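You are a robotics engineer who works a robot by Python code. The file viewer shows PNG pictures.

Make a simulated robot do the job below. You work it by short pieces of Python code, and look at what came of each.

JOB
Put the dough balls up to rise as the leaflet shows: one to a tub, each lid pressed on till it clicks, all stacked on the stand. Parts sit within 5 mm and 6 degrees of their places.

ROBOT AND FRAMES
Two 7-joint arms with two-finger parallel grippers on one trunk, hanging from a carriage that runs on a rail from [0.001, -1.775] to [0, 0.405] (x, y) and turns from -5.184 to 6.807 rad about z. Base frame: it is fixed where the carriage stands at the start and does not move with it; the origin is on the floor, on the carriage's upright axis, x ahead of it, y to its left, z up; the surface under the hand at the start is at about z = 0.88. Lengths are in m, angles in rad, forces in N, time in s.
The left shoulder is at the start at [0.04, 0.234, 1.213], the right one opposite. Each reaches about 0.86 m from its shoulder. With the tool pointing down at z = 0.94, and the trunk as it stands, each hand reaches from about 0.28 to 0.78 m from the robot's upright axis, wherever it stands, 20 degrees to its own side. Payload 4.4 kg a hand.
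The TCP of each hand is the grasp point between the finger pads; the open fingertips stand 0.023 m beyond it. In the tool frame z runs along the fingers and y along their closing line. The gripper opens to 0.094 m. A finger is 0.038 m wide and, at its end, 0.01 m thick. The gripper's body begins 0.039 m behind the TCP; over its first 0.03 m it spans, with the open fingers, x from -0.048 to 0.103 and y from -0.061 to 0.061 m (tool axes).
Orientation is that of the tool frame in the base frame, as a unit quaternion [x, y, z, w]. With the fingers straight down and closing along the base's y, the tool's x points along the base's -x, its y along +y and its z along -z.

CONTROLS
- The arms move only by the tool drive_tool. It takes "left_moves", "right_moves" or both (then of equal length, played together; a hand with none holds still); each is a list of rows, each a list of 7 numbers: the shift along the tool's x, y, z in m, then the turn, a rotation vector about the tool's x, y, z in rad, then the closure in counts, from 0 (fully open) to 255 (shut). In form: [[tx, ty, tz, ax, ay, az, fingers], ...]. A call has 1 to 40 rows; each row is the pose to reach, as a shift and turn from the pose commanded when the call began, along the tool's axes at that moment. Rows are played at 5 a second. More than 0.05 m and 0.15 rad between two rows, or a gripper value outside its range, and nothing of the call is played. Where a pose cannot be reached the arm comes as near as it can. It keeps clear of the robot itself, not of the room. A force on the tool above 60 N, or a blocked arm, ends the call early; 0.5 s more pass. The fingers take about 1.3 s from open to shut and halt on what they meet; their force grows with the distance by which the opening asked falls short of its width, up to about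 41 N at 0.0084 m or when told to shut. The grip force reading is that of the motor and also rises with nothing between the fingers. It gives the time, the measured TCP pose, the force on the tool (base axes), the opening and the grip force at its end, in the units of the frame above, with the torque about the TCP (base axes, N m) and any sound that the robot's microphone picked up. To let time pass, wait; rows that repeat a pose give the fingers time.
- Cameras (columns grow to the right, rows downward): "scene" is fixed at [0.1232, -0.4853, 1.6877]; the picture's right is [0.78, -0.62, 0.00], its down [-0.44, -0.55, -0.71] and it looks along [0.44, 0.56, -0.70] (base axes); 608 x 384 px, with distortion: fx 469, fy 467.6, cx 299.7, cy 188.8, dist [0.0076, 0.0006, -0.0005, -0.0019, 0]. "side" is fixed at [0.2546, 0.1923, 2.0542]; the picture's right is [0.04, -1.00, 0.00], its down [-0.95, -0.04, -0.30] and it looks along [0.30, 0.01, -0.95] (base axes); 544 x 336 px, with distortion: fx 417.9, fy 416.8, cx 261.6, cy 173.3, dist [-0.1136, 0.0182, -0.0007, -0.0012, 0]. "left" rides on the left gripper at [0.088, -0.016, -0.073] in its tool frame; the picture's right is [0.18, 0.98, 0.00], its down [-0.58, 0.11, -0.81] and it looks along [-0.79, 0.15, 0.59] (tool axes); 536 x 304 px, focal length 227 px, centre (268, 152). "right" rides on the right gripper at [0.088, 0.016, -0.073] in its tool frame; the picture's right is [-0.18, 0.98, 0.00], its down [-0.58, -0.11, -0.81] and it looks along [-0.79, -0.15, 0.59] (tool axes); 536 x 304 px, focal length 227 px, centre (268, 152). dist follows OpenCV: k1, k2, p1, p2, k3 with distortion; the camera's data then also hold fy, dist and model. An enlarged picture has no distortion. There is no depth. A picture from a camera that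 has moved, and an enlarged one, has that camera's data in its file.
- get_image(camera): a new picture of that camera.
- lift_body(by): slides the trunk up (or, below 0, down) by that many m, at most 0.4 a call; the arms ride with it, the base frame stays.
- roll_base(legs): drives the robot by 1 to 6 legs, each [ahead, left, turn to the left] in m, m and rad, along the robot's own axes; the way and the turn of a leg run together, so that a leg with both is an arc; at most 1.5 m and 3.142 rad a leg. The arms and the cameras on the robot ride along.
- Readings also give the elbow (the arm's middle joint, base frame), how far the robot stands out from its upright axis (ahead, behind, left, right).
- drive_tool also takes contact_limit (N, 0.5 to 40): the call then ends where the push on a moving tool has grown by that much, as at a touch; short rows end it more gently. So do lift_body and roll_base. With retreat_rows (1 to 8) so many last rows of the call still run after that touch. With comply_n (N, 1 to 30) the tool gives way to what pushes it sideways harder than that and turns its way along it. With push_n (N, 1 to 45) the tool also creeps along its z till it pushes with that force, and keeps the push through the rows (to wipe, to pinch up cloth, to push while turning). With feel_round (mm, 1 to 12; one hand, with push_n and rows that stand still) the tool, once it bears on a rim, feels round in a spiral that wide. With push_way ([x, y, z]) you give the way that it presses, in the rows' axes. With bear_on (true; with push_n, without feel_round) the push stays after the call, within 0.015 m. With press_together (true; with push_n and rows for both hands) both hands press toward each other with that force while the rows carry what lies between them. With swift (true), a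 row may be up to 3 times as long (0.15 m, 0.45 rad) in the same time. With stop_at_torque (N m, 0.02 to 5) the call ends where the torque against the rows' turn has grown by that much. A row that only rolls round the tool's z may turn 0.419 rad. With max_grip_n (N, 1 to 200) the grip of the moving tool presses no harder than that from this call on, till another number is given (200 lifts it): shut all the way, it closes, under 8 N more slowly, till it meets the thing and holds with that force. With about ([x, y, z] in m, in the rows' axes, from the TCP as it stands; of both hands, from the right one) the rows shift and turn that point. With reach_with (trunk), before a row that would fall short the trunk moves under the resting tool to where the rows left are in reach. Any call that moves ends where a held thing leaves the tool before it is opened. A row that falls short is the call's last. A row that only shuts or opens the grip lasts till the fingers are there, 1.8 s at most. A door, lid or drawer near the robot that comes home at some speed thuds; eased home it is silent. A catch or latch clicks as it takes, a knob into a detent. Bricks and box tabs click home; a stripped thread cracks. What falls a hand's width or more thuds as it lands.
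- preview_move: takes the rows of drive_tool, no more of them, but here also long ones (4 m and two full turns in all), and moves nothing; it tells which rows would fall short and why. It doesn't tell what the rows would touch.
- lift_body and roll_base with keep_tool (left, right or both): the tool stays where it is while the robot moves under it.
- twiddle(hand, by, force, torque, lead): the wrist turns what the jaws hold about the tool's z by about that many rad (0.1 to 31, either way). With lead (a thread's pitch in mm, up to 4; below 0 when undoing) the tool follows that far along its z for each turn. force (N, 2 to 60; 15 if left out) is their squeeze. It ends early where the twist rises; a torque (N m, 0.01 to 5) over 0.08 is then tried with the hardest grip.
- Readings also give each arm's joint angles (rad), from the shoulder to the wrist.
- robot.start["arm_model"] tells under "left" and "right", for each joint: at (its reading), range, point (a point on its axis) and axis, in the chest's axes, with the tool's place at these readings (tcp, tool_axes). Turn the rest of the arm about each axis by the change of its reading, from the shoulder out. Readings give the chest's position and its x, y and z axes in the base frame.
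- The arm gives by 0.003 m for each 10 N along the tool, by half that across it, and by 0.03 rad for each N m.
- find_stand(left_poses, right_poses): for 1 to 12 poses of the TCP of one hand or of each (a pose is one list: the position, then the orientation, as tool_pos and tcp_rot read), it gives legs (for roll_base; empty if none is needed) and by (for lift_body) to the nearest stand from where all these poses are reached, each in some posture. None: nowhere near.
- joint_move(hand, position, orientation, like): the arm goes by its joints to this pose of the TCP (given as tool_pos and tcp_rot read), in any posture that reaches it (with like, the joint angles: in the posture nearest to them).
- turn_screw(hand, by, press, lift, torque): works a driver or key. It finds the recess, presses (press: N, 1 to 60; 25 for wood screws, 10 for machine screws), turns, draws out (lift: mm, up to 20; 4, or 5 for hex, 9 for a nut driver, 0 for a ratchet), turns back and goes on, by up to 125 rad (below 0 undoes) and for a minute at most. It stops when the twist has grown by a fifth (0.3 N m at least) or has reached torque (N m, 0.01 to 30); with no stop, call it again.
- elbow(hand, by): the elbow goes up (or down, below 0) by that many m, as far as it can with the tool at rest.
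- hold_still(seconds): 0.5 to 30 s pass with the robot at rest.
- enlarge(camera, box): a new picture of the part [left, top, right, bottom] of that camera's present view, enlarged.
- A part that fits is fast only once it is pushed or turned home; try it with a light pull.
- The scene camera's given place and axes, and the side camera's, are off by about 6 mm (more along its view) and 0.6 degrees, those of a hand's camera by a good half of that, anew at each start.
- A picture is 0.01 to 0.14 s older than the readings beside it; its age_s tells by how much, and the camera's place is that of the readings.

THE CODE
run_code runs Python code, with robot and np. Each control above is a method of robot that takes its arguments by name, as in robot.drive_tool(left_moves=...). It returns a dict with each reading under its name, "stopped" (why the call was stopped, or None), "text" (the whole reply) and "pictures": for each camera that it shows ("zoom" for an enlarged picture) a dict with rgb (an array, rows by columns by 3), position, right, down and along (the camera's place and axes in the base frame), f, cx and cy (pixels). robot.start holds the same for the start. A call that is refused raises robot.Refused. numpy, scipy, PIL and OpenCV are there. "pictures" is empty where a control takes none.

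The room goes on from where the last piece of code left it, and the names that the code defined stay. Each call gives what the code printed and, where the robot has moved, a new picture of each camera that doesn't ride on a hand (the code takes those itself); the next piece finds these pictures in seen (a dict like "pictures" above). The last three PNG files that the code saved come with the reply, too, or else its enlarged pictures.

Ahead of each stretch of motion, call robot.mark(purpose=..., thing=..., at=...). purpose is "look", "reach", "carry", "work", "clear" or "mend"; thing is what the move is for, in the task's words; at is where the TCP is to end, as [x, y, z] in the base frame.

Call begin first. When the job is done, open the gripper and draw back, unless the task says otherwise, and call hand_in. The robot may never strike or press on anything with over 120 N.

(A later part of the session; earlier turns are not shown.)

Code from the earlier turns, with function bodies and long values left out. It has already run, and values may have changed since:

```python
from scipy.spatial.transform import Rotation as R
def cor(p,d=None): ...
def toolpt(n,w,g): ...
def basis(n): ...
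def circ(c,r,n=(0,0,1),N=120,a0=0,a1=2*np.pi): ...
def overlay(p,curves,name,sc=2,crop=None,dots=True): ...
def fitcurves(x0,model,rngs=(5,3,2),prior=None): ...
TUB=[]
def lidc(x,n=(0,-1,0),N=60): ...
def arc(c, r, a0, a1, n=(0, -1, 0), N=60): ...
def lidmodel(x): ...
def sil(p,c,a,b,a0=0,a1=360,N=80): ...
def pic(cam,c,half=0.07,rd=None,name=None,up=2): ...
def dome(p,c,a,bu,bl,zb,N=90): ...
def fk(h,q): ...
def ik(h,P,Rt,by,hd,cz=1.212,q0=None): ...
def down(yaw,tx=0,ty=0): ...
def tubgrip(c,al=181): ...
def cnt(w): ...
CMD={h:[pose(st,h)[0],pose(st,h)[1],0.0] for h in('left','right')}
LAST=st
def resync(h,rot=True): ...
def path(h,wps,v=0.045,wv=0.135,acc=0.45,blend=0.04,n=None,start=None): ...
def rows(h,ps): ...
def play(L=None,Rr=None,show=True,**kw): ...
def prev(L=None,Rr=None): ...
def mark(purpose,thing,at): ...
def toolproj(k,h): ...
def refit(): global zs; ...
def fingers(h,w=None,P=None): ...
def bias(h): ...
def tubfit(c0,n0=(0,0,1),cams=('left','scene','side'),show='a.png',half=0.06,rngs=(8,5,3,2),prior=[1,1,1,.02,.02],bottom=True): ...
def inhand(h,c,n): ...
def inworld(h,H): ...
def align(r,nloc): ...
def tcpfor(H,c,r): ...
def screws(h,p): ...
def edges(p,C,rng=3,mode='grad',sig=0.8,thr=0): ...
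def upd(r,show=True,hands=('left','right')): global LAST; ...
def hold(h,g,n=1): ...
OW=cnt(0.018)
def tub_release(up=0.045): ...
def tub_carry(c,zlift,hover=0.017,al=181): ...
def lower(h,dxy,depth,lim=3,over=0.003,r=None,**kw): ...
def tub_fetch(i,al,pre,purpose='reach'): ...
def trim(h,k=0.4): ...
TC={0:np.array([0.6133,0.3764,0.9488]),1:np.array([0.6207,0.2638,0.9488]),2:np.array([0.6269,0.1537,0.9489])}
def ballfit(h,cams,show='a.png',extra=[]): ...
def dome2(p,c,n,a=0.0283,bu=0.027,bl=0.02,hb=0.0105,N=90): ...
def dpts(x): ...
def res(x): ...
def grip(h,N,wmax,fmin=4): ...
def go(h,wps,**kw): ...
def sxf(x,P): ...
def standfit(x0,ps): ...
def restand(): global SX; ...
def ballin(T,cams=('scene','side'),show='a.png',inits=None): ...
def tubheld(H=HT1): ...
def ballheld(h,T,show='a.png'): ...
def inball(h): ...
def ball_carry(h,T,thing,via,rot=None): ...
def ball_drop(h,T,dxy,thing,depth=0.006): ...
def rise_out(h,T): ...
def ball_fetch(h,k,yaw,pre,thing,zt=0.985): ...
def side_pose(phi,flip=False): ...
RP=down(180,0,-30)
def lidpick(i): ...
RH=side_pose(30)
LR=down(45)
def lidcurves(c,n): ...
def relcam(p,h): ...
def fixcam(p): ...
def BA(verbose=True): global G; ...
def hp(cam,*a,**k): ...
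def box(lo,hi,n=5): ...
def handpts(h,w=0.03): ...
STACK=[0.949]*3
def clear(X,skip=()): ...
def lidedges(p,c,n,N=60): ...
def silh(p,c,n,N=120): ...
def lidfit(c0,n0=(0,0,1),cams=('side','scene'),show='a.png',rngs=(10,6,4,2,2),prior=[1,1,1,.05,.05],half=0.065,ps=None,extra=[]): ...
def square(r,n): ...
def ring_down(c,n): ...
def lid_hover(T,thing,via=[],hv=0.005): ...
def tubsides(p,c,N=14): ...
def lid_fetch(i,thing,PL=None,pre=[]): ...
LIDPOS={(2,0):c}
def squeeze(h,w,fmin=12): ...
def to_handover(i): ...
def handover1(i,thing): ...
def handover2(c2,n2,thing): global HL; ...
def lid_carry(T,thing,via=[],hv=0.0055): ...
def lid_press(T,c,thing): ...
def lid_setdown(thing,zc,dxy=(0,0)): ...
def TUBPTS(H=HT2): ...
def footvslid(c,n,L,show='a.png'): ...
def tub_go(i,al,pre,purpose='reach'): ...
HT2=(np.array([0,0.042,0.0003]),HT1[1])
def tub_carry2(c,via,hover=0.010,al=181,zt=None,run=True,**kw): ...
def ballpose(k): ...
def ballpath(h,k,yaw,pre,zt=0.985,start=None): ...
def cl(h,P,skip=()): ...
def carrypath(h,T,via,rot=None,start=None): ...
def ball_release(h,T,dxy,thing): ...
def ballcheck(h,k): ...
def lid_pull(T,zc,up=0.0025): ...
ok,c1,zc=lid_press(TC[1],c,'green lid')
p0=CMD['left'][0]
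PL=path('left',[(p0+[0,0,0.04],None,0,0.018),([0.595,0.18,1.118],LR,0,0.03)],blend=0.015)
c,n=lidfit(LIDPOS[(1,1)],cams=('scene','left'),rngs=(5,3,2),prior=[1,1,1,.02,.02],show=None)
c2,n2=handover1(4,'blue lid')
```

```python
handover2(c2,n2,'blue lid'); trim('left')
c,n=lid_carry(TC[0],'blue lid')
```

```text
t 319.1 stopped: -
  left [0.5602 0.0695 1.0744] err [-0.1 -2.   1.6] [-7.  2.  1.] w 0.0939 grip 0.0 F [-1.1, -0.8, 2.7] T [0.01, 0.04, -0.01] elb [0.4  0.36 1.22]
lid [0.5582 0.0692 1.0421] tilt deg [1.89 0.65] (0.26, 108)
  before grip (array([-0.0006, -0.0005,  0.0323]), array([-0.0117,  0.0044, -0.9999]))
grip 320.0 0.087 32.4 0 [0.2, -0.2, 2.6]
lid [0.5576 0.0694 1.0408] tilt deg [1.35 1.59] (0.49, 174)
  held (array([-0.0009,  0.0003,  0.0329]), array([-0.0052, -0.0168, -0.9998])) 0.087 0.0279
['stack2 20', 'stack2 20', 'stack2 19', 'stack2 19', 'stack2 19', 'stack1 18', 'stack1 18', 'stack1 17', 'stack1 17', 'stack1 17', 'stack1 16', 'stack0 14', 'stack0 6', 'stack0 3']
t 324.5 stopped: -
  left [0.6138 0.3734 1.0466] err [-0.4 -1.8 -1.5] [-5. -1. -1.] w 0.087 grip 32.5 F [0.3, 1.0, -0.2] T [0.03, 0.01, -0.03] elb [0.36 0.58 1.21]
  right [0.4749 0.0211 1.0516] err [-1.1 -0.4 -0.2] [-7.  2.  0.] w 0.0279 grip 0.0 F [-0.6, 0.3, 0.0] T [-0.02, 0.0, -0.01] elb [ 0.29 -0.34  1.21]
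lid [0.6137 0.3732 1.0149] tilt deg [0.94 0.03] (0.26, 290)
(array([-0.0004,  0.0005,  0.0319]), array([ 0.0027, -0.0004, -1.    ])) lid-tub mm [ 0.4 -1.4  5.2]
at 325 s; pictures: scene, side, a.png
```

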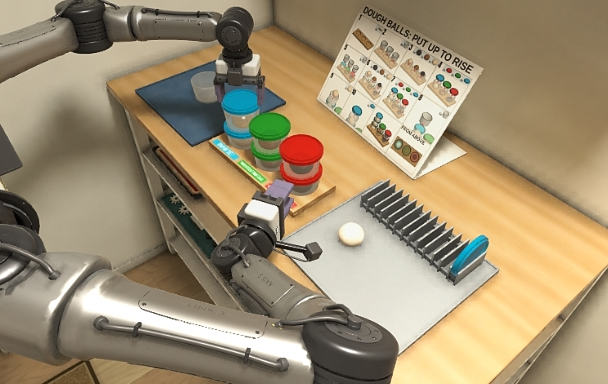

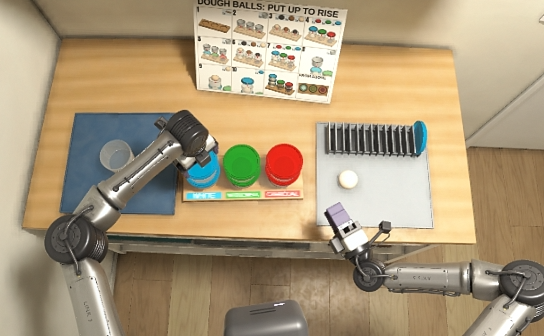

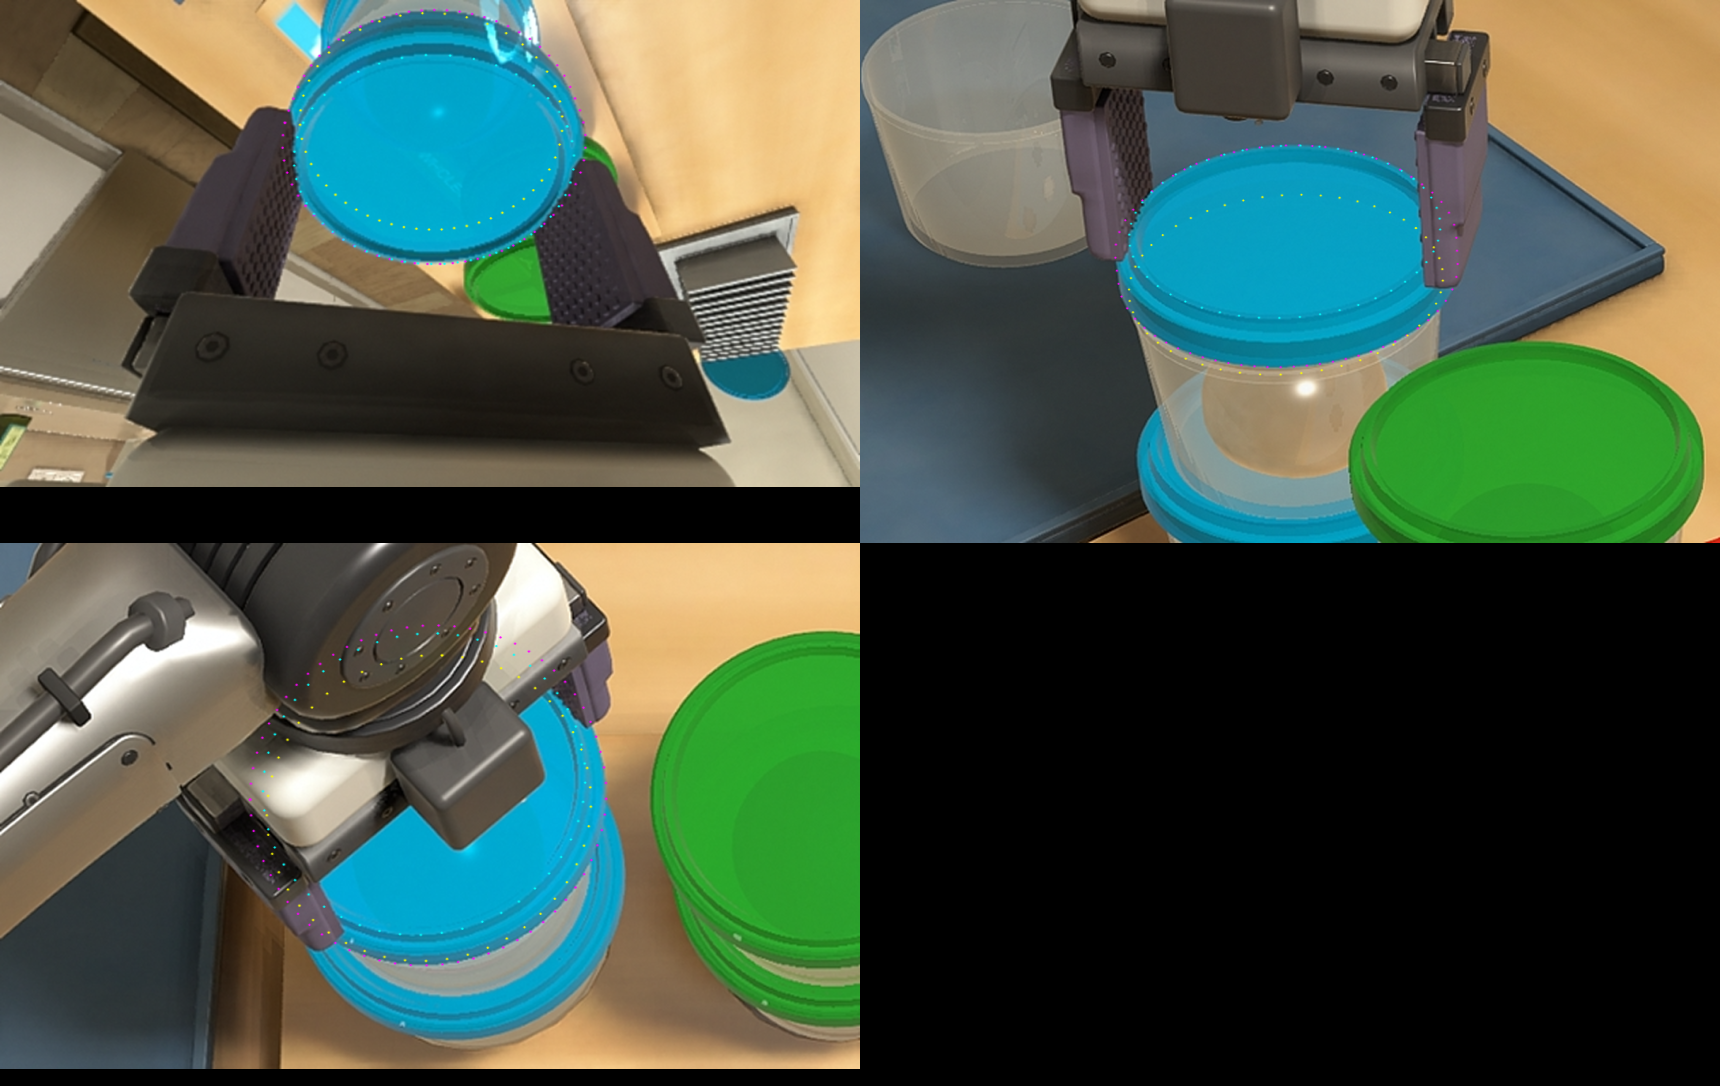

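```python
ok,c1,zc=lid_press(TC[0],c,'blue lid'); print(ok,c1,zc)
if ok:
    lid_pull(TC[0],zc); c1,n1=lidfit(c1+[0,0,.002],cams=('left','scene','side'),rngs=(5,3,2),prior=[1,1,1,.02,.02],show=None)
```

```text
t 326.4 stopped: - heard: snap
  left [0.6148 0.3757 1.037 ] err [ 1.  -0.1  8.1] [-9. -3. -1.] w 0.087 grip 32.0 F [-1.3, -0.1, 11.6] T [-0.1, -0.04, -0.01] elb [0.36 0.58 1.21]
lid [0.6146 0.3748 1.0026] tilt deg [0.78 0.22] (0.27, 240)
  went down 0.0099 lid-tub mm [ 1.3  0.2 -7.1]
True [0.6146 0.3748 1.0026] 1.037
t 327.8 stopped: -
  left [0.6147 0.3765 1.0424] err [0.9 0.7 2.9] [-2.  0.  1.] w 0.087 grip 32.5 F [-0.2, -0.5, 0.2] T [0.01, 0.03, 0.01] elb [0.36 0.58 1.21]
lid [0.613  0.3756 1.0076] tilt deg [ 1.05 -0.14] (0.26, 294)
at 328 s; pictures: scene, side, a.png
```

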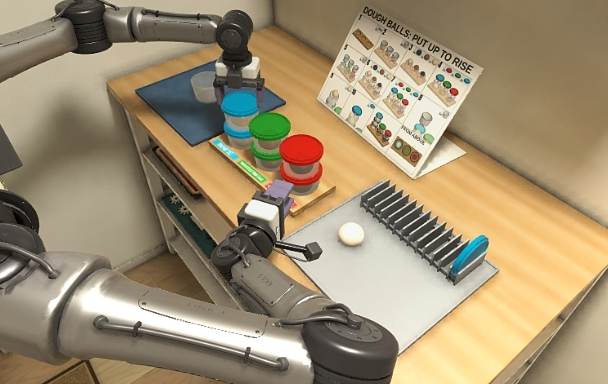

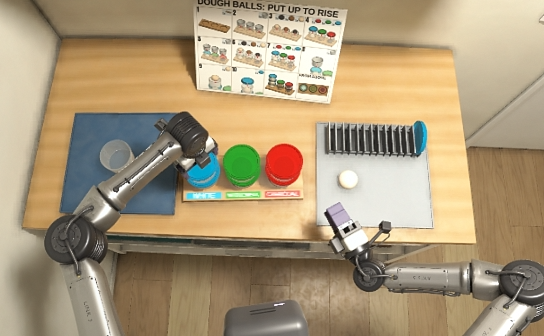

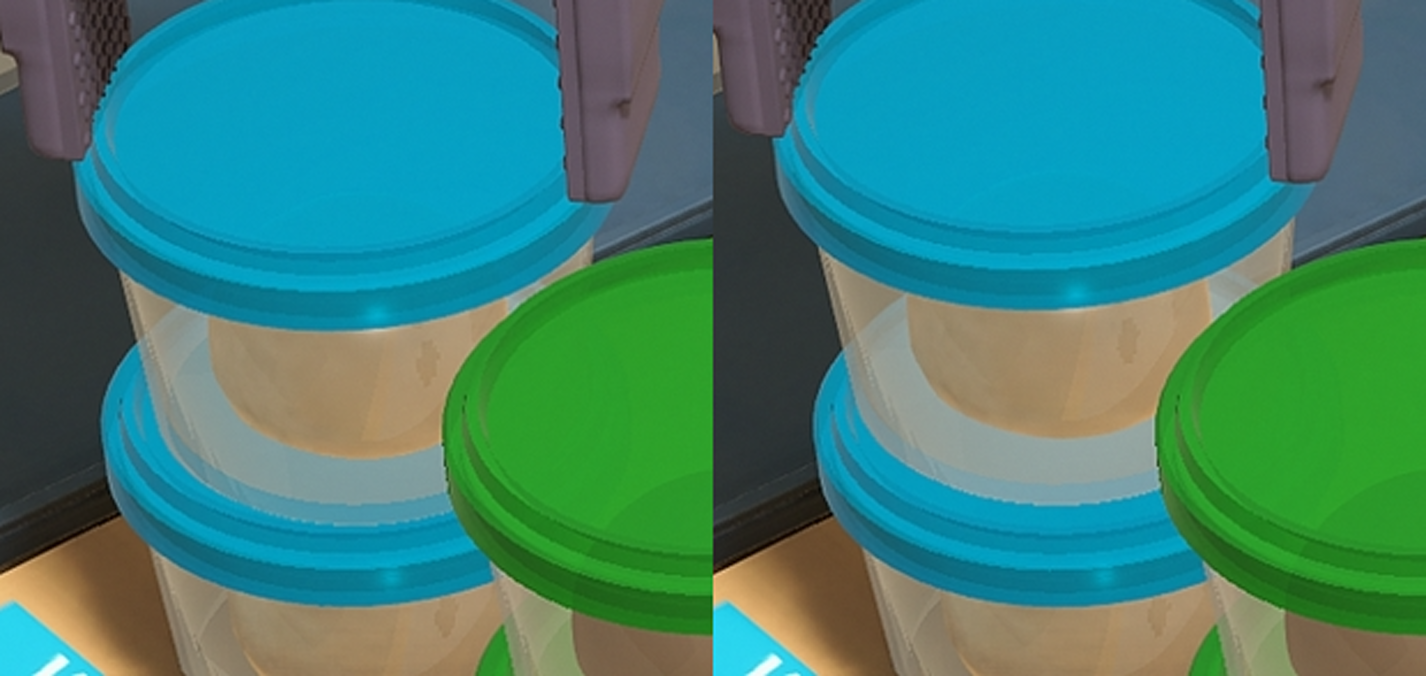

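```python
lid_setdown('blue lid',zc+0.0008,(0.0005,-0.0008)); STACK[0]=1.018
c,n=lidfit(np.r_[TC[0][:2],1.003],cams=('left','scene','side'),rngs=(5,3,2),prior=[1,1,1,.02,.02]); LIDPOS[(0,1)]=c; print(inhand('left',c,n))
```

```text
down [0.6155 0.3742 1.0356] [-0.3, 0.4, -0.2]
open 0.0938
lid [0.6148 0.3741 1.0028] tilt deg [0.14 0.11] (0.25, 303)
(array([-0.0005,  0.0006,  0.0324]), array([-0.0038, -0.0138, -0.9999]))
at 330 s; pictures: scene, side, a.png
```

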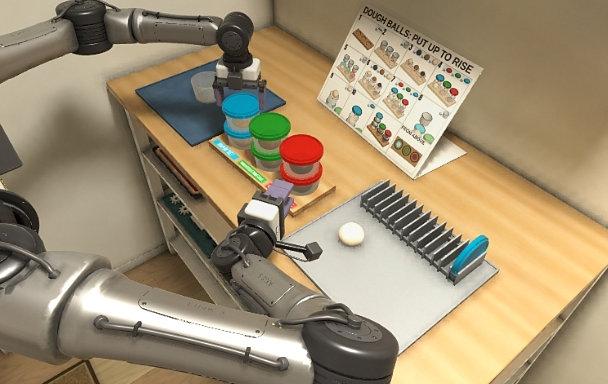

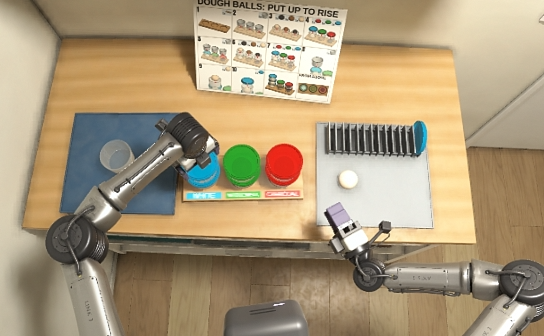

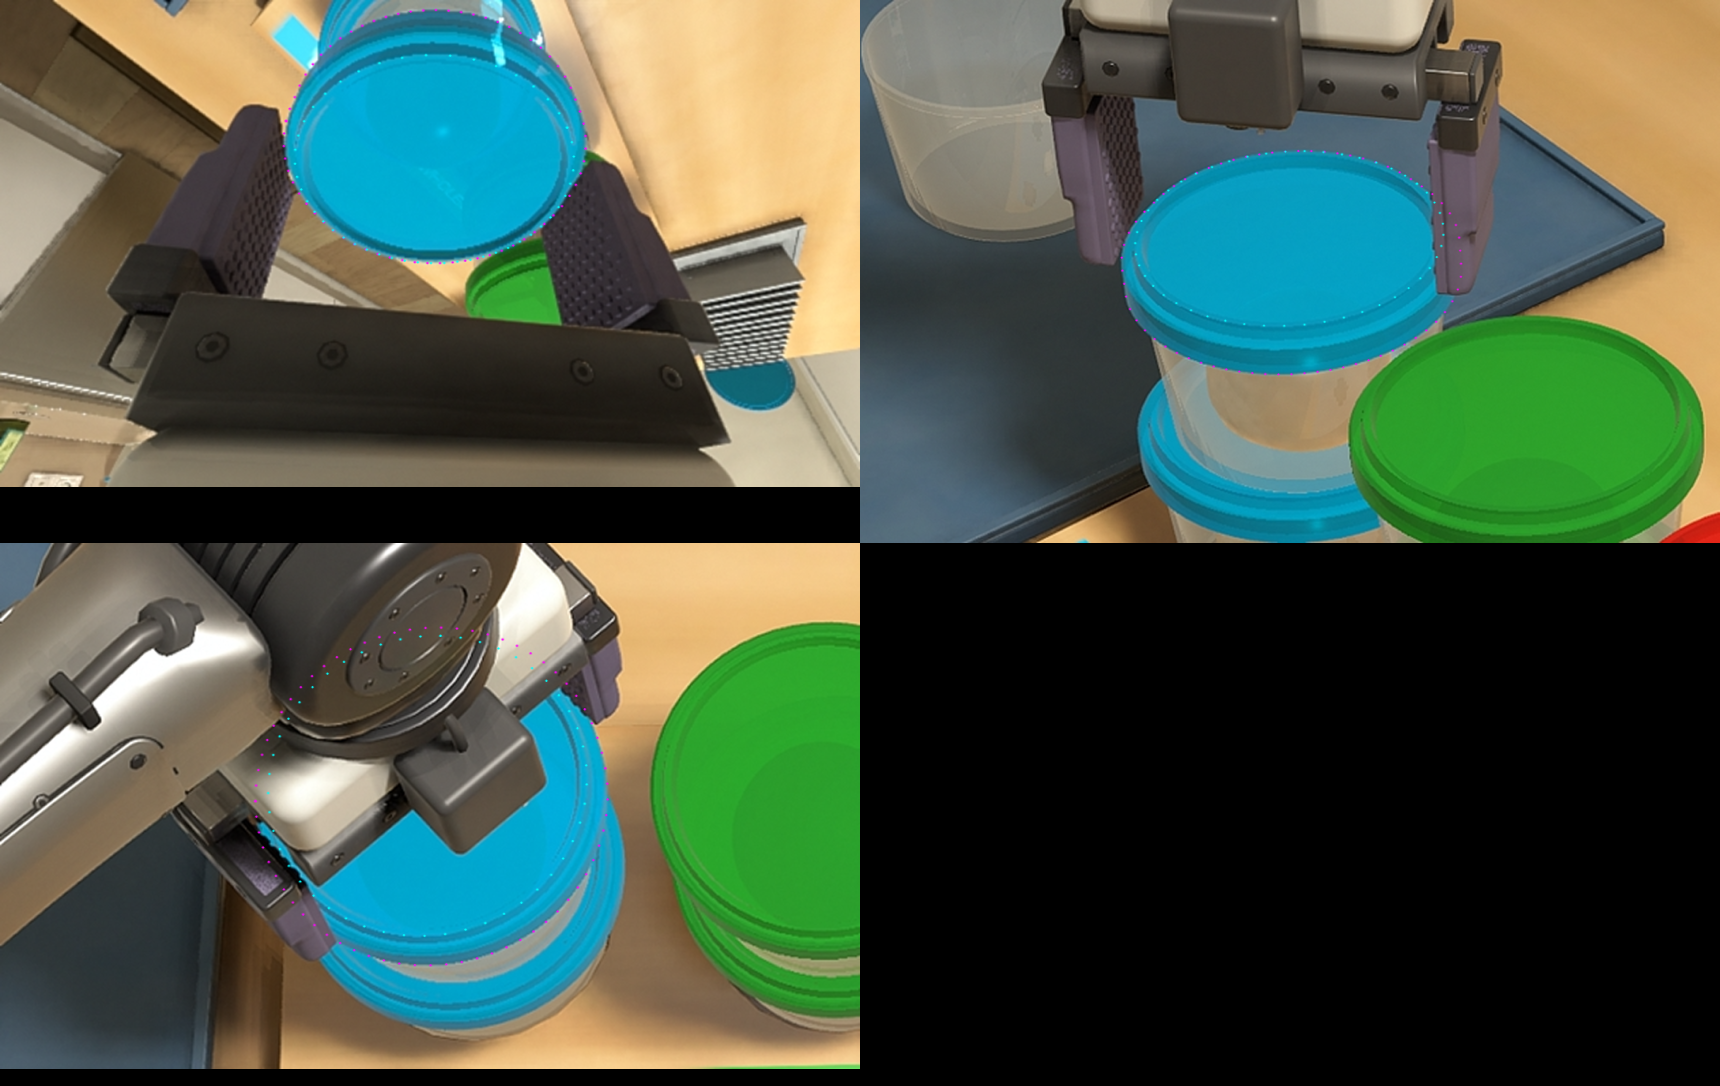

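```python
p0=CMD['left'][0]
pre=[(p0+[0,0,0.012],None,0,0.012),(p0+[0,0.002,0.042],None,0,0.03),([0.60,0.50,1.06],None,None)][:2]
pg,rg=tubgrip(TUB[2],181); back=-rg.apply([0,0,1]); pg=pg-back*0.0055+0.001*rg.apply([0,1,0])
P=path('left',pre+[(pg+back*0.07,rg,OW),(pg+back*0.03,rg,OW,0.03),(pg,rg,OW,0.015)],blend=0.02)
a=cl('left',P); print(a); t=prev(P,None)['text']; assert 'every row' in t
assert min(int(s.split()[1]) for s in a[3:])>12
mark('reach','tub',pg); r=play(P,max_grip_n=200); squeeze('left',0.0)
c,n=tubfit(*inworld('left',HT2),cams=('left','scene'),rngs=(6,4,2,2)); print(inhand('left',c,n))
c,n=lidfit(LIDPOS[(0,1)],cams=('scene','side'),rngs=(5,3,2),prior=[1,1,1,.02,.02],show='b.png'); LIDPOS[(0,1)]=c
for i in(1,2): LIDPOS[(i,1)]=lidfit(LIDPOS[(i,1)],cams=('scene','side'),rngs=(5,3,2),prior=[1,1,1,.02,.02],show=None)[0]
```

```text
['stack0 -4', 'stack0 4', 'stack0 28', 'stack0 27', 'stack0 17', 'stack0 37', 'stack0 80', 'stack0 108', 'table 101', 'table 78', 'table 53', 'table 39', 'table 30', 'table 27']
14 rows: every row is in reach
t 332.7 stopped: -
  left [0.6117 0.6264 0.9417] err [ 0.8 -2.8  0.3] [-4.  3. -3.] w 0.0178 grip 0.1 F [-0.3, -0.6, 0.4] T [0.0, 0.01, 0.0] elb [0.28 0.68 1.17]
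grip 333.5 0.0072 41.1 0 [0.4, -0.4, 1.0]
tub rim [0.6536 0.6285 0.9455] tilt deg [0.21 0.18] foot [0.6534 0.6283 0.888 ] (0.25, 245)
(array([-0.    ,  0.0419, -0.0001]), array([-0.0011,  0.1078, -0.9942]))
lid [0.6145 0.3743 1.0029] tilt deg [0.07 0.19] (0.24, 242)
lid [0.6203 0.2623 1.003 ] tilt deg [0.06 0.17] (0.18, 240)
lid [0.6265 0.1488 1.0032] tilt deg [0.09 0.14] (0.23, 238)
at 334 s; pictures: scene, side, a.png, b.png
```

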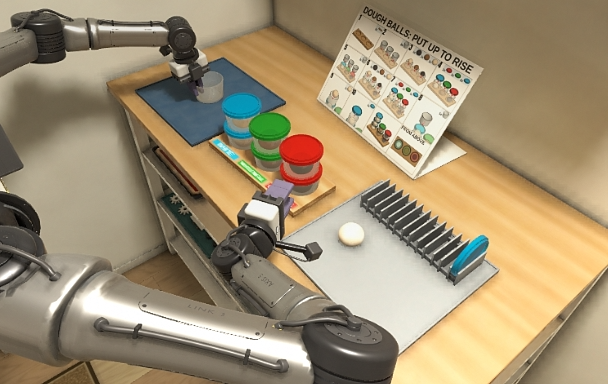

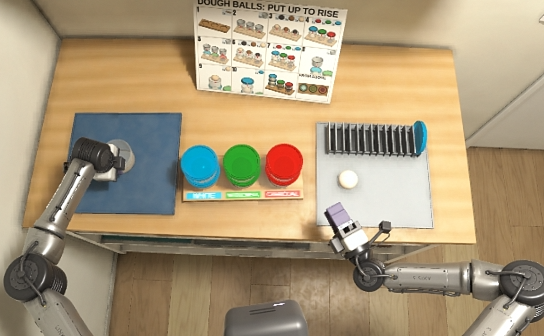

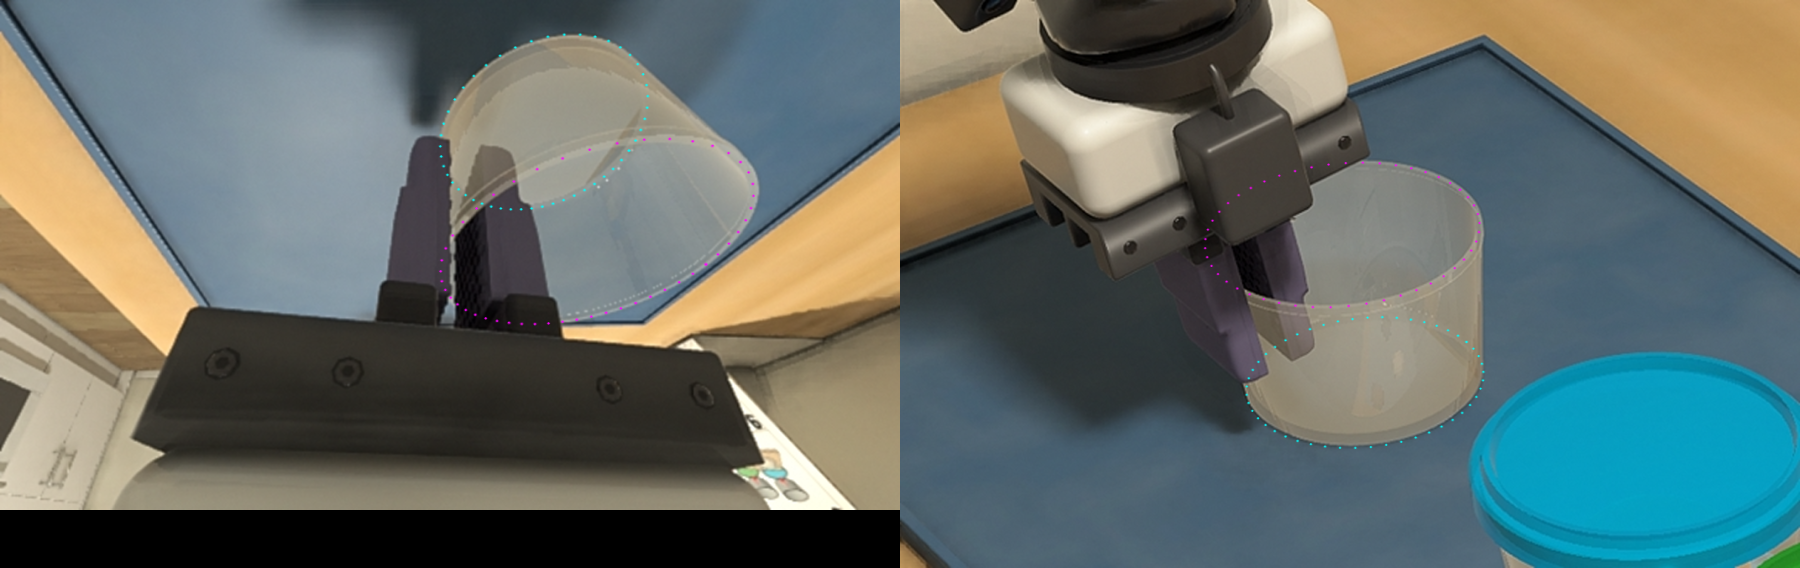

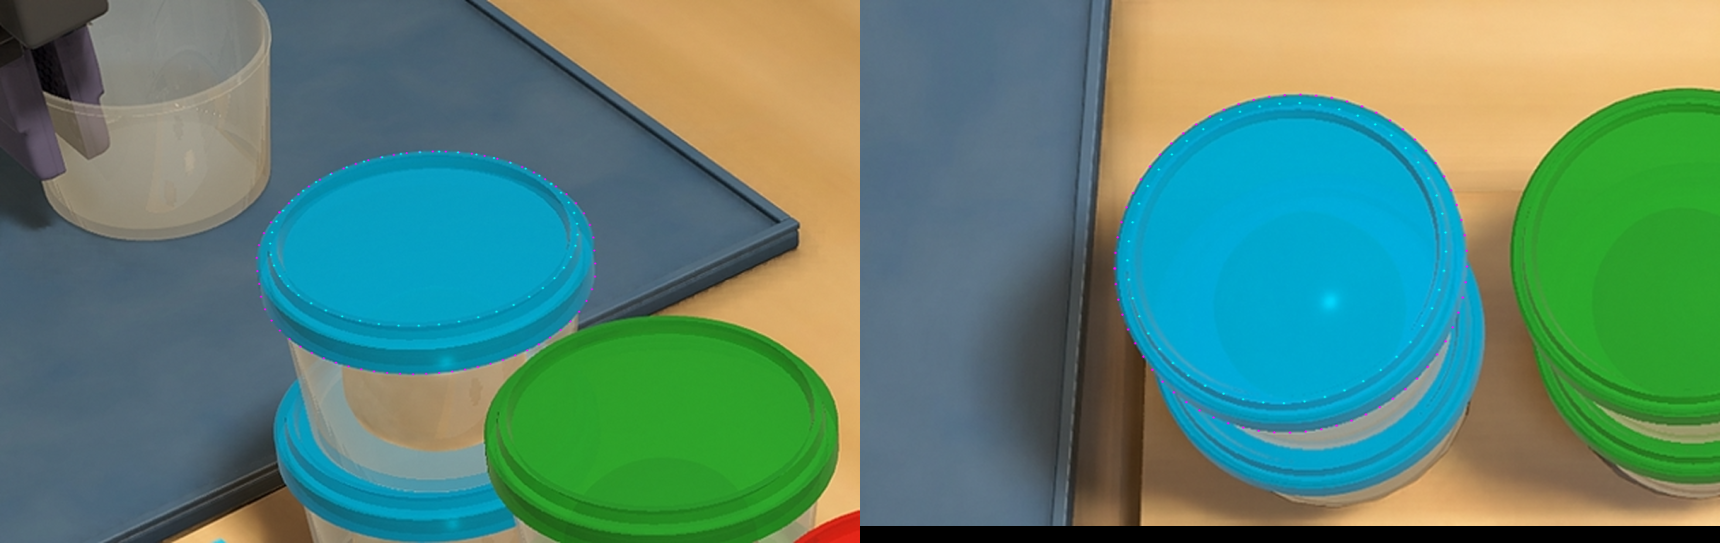

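```python
T3=np.array([0.6141,0.3745,1.0708]); p0=CMD['left'][0]
r=tub_carry2(T3,[(p0+[-0.002,-0.004,0.045],None,None,0.025),([0.595,0.53,1.093],None,None)],hover=0.009)
if not r['stopped']: c,n,c2,n2=tubheld(HT2); f,l=footvslid(c,n,LIDPOS[(0,1)],'b.png')
```

```text
['table 3', 'table 19', 'table 42', 'table 77', 'stack0 102', 'stack0 75', 'stack0 38', 'stack0 20', 'stack0 20', 'stack0 15', 'stack0 6', 'stack0 3']
12 rows: every row is in reach
t 336.4 stopped: -
  left [0.5724 0.3747 1.0761] err [0.1 0.9 0.5] [-2.  5. -3.] w 0.007 grip 41.2 F [0.4, -0.6, 0.2] T [0.03, 0.01, 0.03] elb [0.34 0.62 1.22]
tub rim [0.6138 0.3747 1.0812] tilt deg [0.24 0.13] foot [0.6136 0.3745 1.0237] (0.24, 128)
  in hand (array([ 0.0003,  0.0417, -0.0005]), array([-0.0003,  0.107 , -0.9943]))
tub rim [0.6136 0.3737 1.0816] tilt deg [ 0.26 -1.12] foot [0.6133 0.3748 1.0241] (0.25, 218)
lid [0.6143 0.3745 1.0029] tilt deg [ 0. -0.] (0.02, 80)
foot-lid mm [-0.8 -0.  20.8]
at 336 s; pictures: scene, side, a.png, b.png
```

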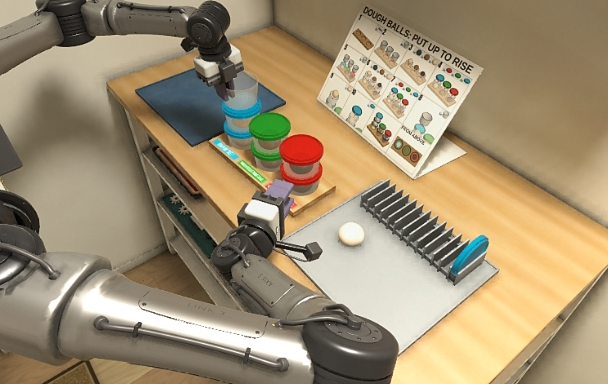

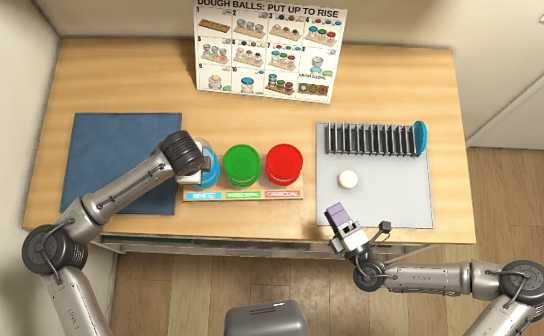

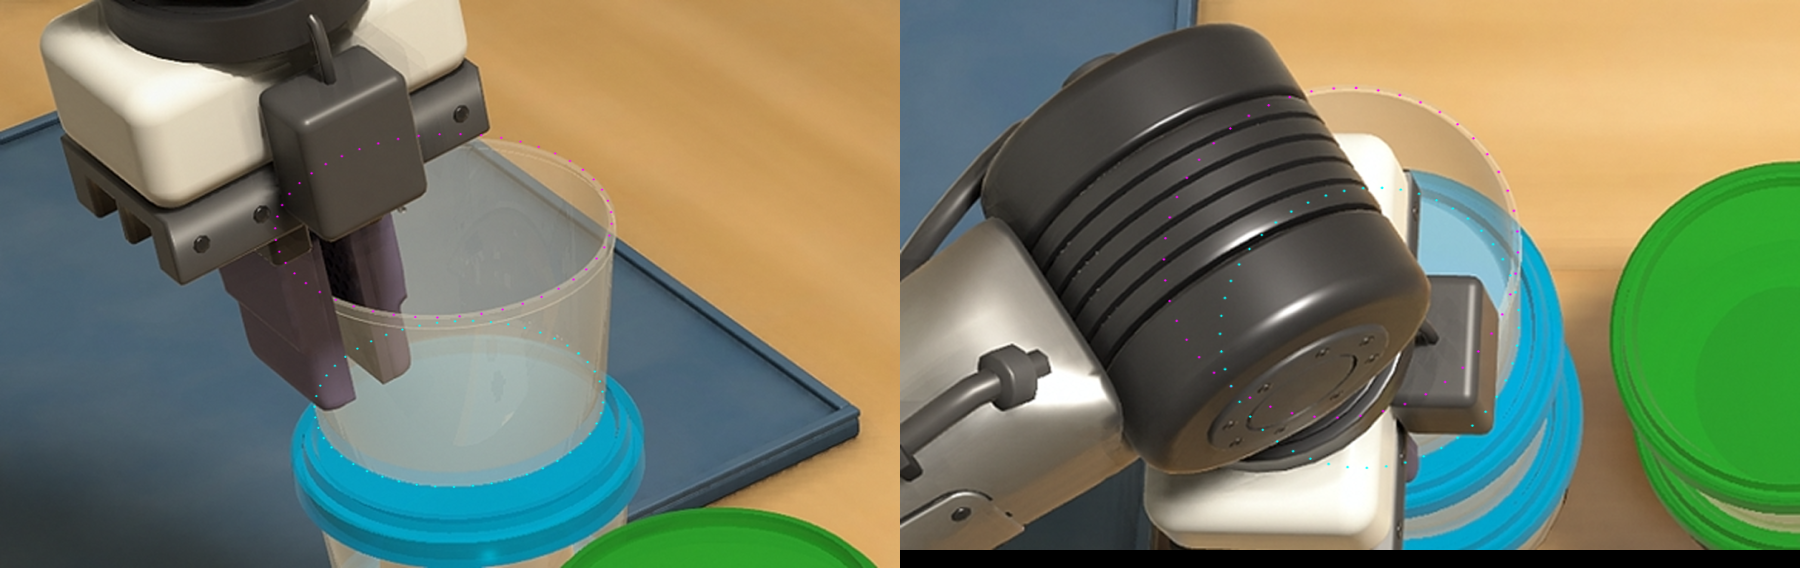

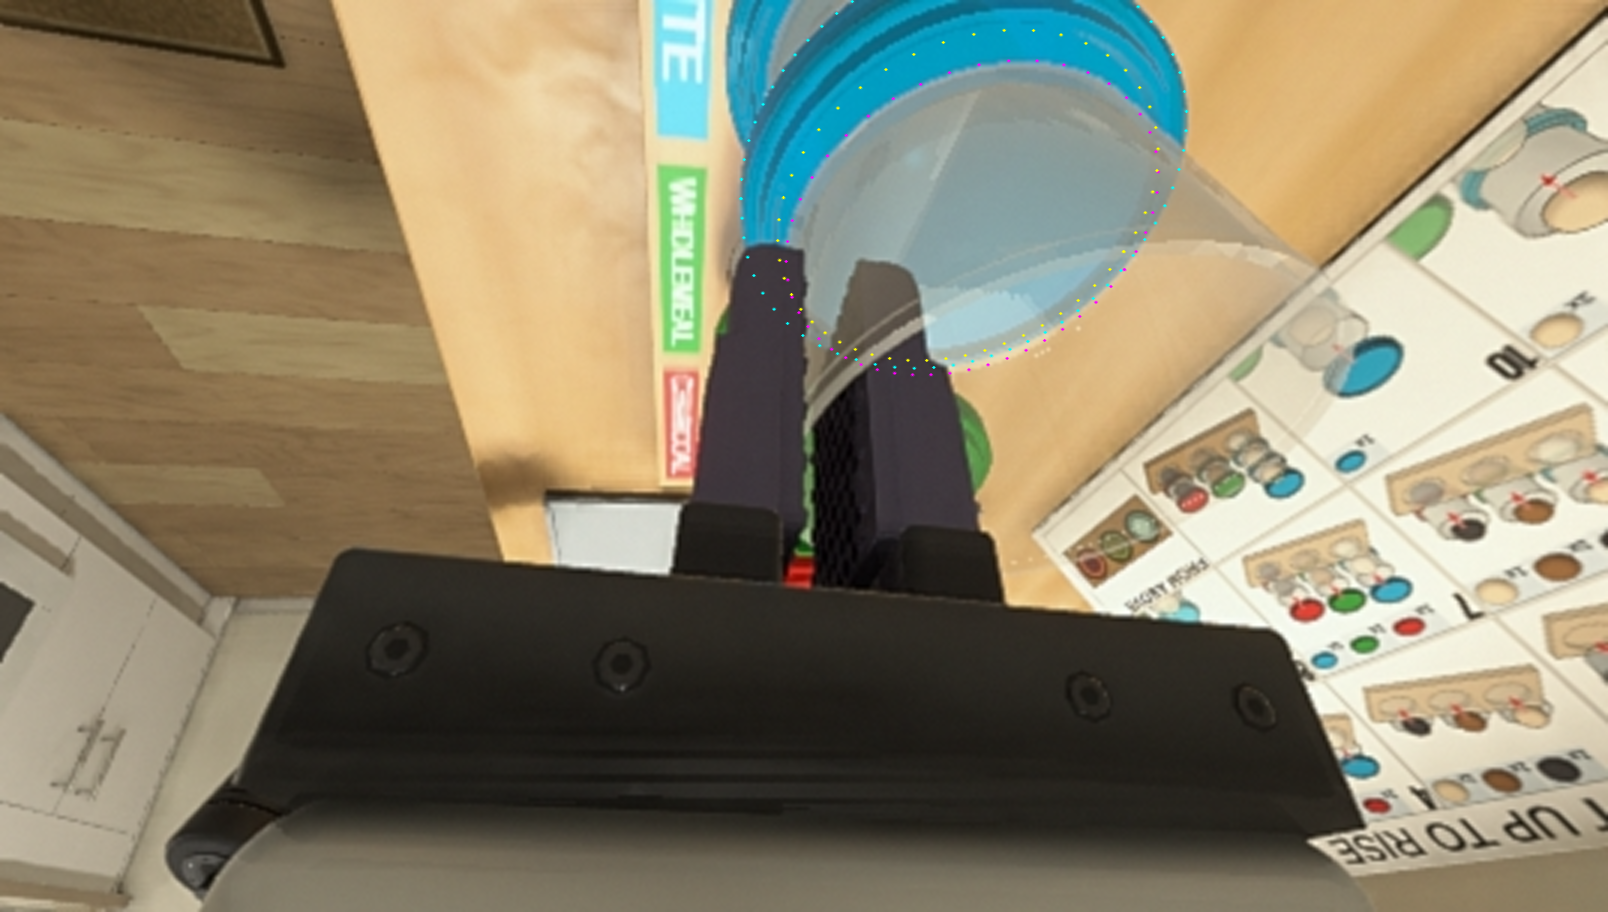

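```python
mark('carry','tub',CMD['left'][0]-[0,0,0.0102]); r=lower('left',(0.0004,0.0002),0.0098,lim=3.5,over=0.002)
c,n=tubfit(*inworld('left',HT2),cams=('left',),rngs=(6,4,2,2),show=None)
if c[2]<1.0726 and np.abs(n[:2]).max()<0.02:
    tub_release(0.058); c,n=tubfit(T3,cams=('left','scene'),rngs=(5,3,2,2),prior=[1,1,1,.01,.01])
print(LAST['left_joint angles'],LAST['right_joint angles'],LAST['chest position'])
```

```text
t 338.2 stopped: stopped in row 5 (left hand): the force on the tool changed by as much as was asked; the commanded pose now li
  left [0.5728 0.3731 1.0668] err [ 0.1 -0.9  2.5] [-2.  2. -2.] w 0.007 grip 41.0 F [-1.1, -0.9, 0.0] T [-0.02, -0.1, 0.03] elb [0.34 0.62 1.22]
tub rim [0.6147 0.3744 1.0712] tilt deg [0.21 0.08] foot [0.6145 0.3743 1.0137] (0.25, 127)
tub rim [0.6141 0.3741 1.0711] tilt deg [-0.34 -0.23] foot [0.6144 0.3744 1.0136] (0.29, 267)
[1.44, 0.641, -1.459, 1.627, 1.382, -1.546, -0.62] [1.436, 0.962, -2.154, 2.283, -0.826, -1.052, 0.515] [-0.0006, 0.1707, 1.2559]
at 339 s; pictures: scene, side, a.png
```

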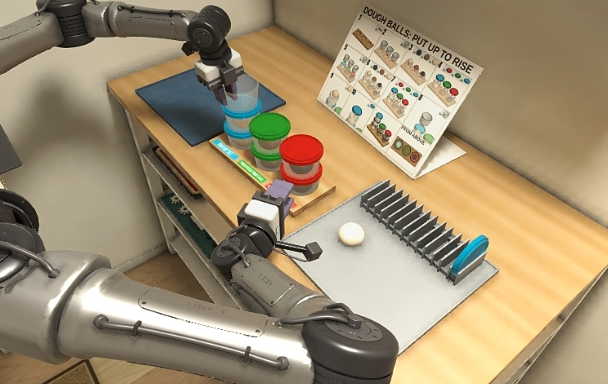

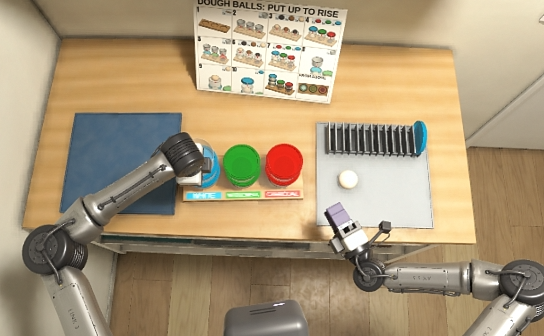

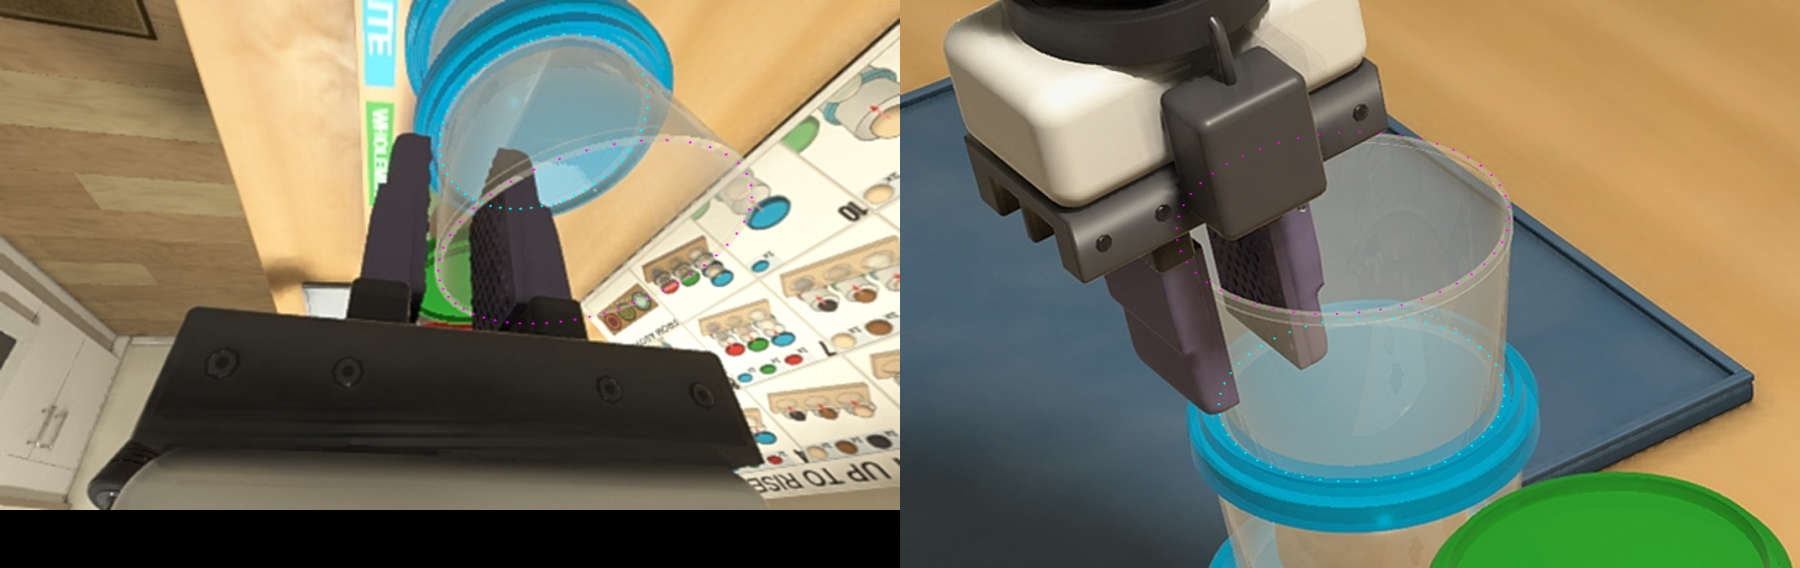

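```python
STACK[0]=1.072; TC[0]=np.array([0.6141,0.3742,1.071])
ql=LAST['left_joint angles']; qr=LAST['right_joint angles']
for by in(0.17,0.10,0.06,0.03,0.0):
    o=[]
    for p,r in((ballpose('W3'),down(60)),(np.r_[TC[0][:2],1.13],down(45)),([0.56,0.07,1.13],LR),([0.56,0.07+by-0.17,1.13],LR)):
        q,e,d,el=ik('left',p,r,by,0.04,1.25,ql); o.append((e,d,el.round(2).tolist()))
    for p,r in((lidpick(6),RP),(np.array([0.56,0.07,1.052])-RH.apply([0,0,.047]),RH)):
        q,e,d,el=ik('right',p,r,by,0.04,1.25,qr); o.append((e,d,q.round(2).tolist()))
    print(by,o)
```

```text
0.17 [(0.0431, 0.689, [0.36, 0.25, 1.15]), (0.0, 0.586, [0.36, 0.58, 1.25]), (0.0, 0.628, [0.4, 0.35, 1.25]), (0.0, 0.628, [0.4, 0.35, 1.25]), (0.0, 0.63, [1.21, 0.84, -1.29, 1.1, 1.18, -0.96, 0.35]), (0.0, 0.386, [1.46, 0.86, -2.1, 2.17, -0.74, -1.02, 0.54])]
0.1 [(0.0125, 0.697, [0.36, 0.18, 1.15]), (0.0, 0.586, [0.34, 0.55, 1.25]), (0.0, 0.594, [0.41, 0.36, 1.25]), (0.0, 0.628, [0.4, 0.28, 1.25]), (0.0, 0.613, [1.24, 0.78, -1.37, 1.21, 1.1, -0.99, 0.55]), (0.0, 0.397, [1.43, 0.66, -2.05, 2.13, -0.62, -1.14, 0.45])]
0.06 [(0.0, 0.697, [0.36, 0.16, 1.15]), (0.0, 0.59, [0.33, 0.53, 1.25]), (0.0, 0.577, [0.4, 0.35, 1.25]), (0.0, 0.628, [0.4, 0.24, 1.25]), (0.0, 0.606, [1.25, 0.73, -1.38, 1.24, 1.05, -1.02, 0.64]), (0.0, 0.409, [1.42, 0.56, -2.02, 2.09, -0.57, -1.19, 0.42])]
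0.03 [(0.0, 0.683, [0.38, 0.18, 1.14]), (0.0, 0.595, [0.32, 0.51, 1.25]), (0.0, 0.566, [0.4, 0.35, 1.25]), (0.0, 0.628, [0.4, 0.21, 1.25]), (0.0, 0.603, [1.24, 0.69, -1.38, 1.26, 1.01, -1.05, 0.7]), (0.0, 0.42, [1.4, 0.48, -2.0, 2.05, -0.53, -1.22, 0.39])]
0.0 [(0.0, 0.67, [0.39, 0.18, 1.14]), (0.0, 0.601, [0.31, 0.49, 1.25]), (0.0, 0.556, [0.39, 0.35, 1.25]), (0.0, 0.628, [0.4, 0.18, 1.25]), (0.0, 0.602, [1.24, 0.64, -1.37, 1.27, 0.97, -1.08, 0.75]), (0.0, 0.433, [1.39, 0.4, -1.98, 2.0, -0.49, -1.24, 0.37])]
at 339 s; pictures: none, as the robot has not moved
```

```python
for by,hd in((0.17,-0.3),(0.12,-0.2),(0.08,-0.15),(0.05,-0.1),(0.03,-0.1),(0.0,-0.05),(-0.03,0.04)):
    o=[]
    for p,r in((ballpose('W3'),down(60)),(np.r_[TC[0][:2],1.13],down(45)),([0.56,0.07,1.13],LR)):
        q,e,d,el=ik('left',p,r,by,hd,1.25,ql); o.append((e,d))
    for p,r in((lidpick(6),RP),(lidpick(6)+[0,0,.055],RP),(np.array([0.56,0.07,1.052])-RH.apply([0,0,.047]),RH)):
        q,e,d,el=ik('right',p,r,by,hd,1.25,qr); o.append((e,d))
    B=R.from_euler('z',hd-0.04); ride=lambda p:(B.apply(np.array(p)-[0,0.17,0])+[0,by,0]).round(3)
    print(by,hd,o,'left rides to',ride(CMD['left'][0]),'right to',ride(CMD['right'][0]))
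print(LAST['text'])
```

```text
0.17 -0.3 [(0.0, 0.683), (0.0, 0.508), (0.0, 0.551), (0.0012, 0.703), (0.0, 0.696), (0.0, 0.456)] left rides to [0.608 0.171 1.066] right to [ 0.399 -0.129  1.052]
0.12 -0.2 [(0.0, 0.676), (0.0, 0.531), (0.0, 0.548), (0.0, 0.67), (0.0, 0.661), (0.0, 0.442)] left rides to [0.605 0.182 1.066] right to [ 0.427 -0.137  1.052]
0.08 -0.15 [(0.0, 0.665), (0.0, 0.546), (0.0, 0.541), (0.0, 0.652), (0.0, 0.643), (0.0, 0.441)] left rides to [0.601 0.172 1.066] right to [ 0.439 -0.156  1.052]
0.05 -0.1 [(0.0, 0.661), (0.0, 0.561), (0.0, 0.541), (0.0, 0.637), (0.0, 0.628), (0.0, 0.441)] left rides to [0.596 0.172 1.066] right to [ 0.451 -0.163  1.052]
0.03 -0.1 [(0.0, 0.652), (0.0, 0.564), (0.0, 0.533), (0.0, 0.635), (0.0, 0.626), (0.0, 0.448)] left rides to [0.596 0.152 1.066] right to [ 0.451 -0.183  1.052]
0.0 -0.05 [(0.0, 0.65), (0.0, 0.582), (0.0, 0.535), (0.0, 0.622), (0.0, 0.613), (0.0, 0.45)] left rides to [0.589 0.152 1.066] right to [ 0.461 -0.191  1.052]
-0.03 0.04 [(0.0, 0.658), (0.0, 0.609), (0.0, 0.548), (0.0, 0.602), (0.0, 0.592), (0.0, 0.447)] left rides to [0.573 0.174 1.066] right to [ 0.476 -0.178  1.052]
t: 339.0
left_tool_pos: [0.5728, 0.3732, 1.0667]
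left_tcp_rot: [0.701, 0.711, 0.037, 0.038]
left_wrist_force: [0.2, -0.4, -0.4]
left_mean force: [-0.09, 0.41, -0.07]
left_torque: [0.02, -0.02, -0.04]
left_gripper_width: 0.0182
left_gripper_force: 0.1
left_joint angles: [1.44, 0.641, -1.459, 1.627, 1.382, -1.546, -0.62]
left_elbow: [0.3386, 0.6162, 1.2175]
right_tool_pos: [0.475, 0.0216, 1.0523]
right_tcp_rot: [0.615, -0.353, 0.354, -0.61]
right_wrist_force: [0.0, -0.8, -0.3]
right_mean force: [-0.02, 0.04, -0.16]
right_torque: [0.03, 0.02, 0.01]
right_gripper_width: 0.0279
right_gripper_force: 0.0
right_joint angles: [1.436, 0.962, -2.154, 2.283, -0.826, -1.052, 0.515]
right_elbow: [0.291, -0.3454, 1.2064]
left joints allow a turn about the tool's z of: [2.269, -3.665]
trunk travel left (down, up): [-0.393, 0.377]
robot x, y, heading: [0.0006, 0.1706, 0.043]
stands out: [0.625, 0.094, 0.507, 0.604]
chest position: [-0.0006, 0.1707, 1.2559]
chest axes: [[0.9992, 0.0401, 0.0], [-0.0401, 0.9992, 0.0], [0.0, 0.0, 1.0]]
at 339 s; pictures: none, as the robot has not moved
```

```python
p0,r0,_=CMD['left']; p1=p0-r0.apply([0,0,0.06]); mark('clear','tub',p1)
r=go('left',[(p1,None,OW,0.025)]); assert not r['stopped']
c,n=tubfit(TC[0],cams=('scene','left'),rngs=(5,3,2,2),prior=[1,1,1,.01,.01],show=None); assert abs(c[2]-1.071)<0.002
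mark('reach','white dough ball',ballpose('W3'))
r=robot.roll_base(legs=[[0,-0.14,-0.14]]); upd(r,True,('left','right')); resync('left'); resync('right'); print(r['robot x, y, heading'],r['chest position'],r['stopped'])
c,n=tubfit(TC[0],cams=('scene','side'),rngs=(5,3,2,2),prior=[1,1,1,.01,.01],bottom=False)
```

```text
t 340.4 stopped: -
  left [0.5664 0.3752 1.1256] err [0.2 1.3 0.2] [-2.  2. -3.] w 0.0182 grip 0.0 F [0.5, -0.3, 0.4] T [-0.01, 0.01, 0.0] elb [0.34 0.62 1.24]
tub rim [0.6141 0.3744 1.0705] tilt deg [0.02 0.11] foot [0.6141 0.3743 1.013 ] (0.25, 252)
t 342.2 stopped: -
  left [0.5908 0.1519 1.1248] err [  24.6 -222.    -0.6] [  -2.    3. -147.] w 0.0182 grip 0.1 F [0.1, 0.3, 0.1] T [0.0, -0.02, -0.04] elb [0.4  0.43 1.25]
  right [ 0.4501 -0.1844  1.0517] err [ -25.9 -205.9   -0.1] [  -5.   -0. -138.] w 0.0279 grip 0.1 F [-0.4, -0.5, 0.6] T [-0.01, -0.03, -0.01] elb [ 0.22 -0.52  1.21]
[0.0001, 0.0235, -0.101] [-0.0004, 0.0313, 1.2563] None
tub rim [0.6142 0.3743 1.0705] tilt deg [0.03 0.11] foot [0.6141 0.3742 1.013 ] (0.04, 189)
at 342 s; pictures: scene, side, a.png
```

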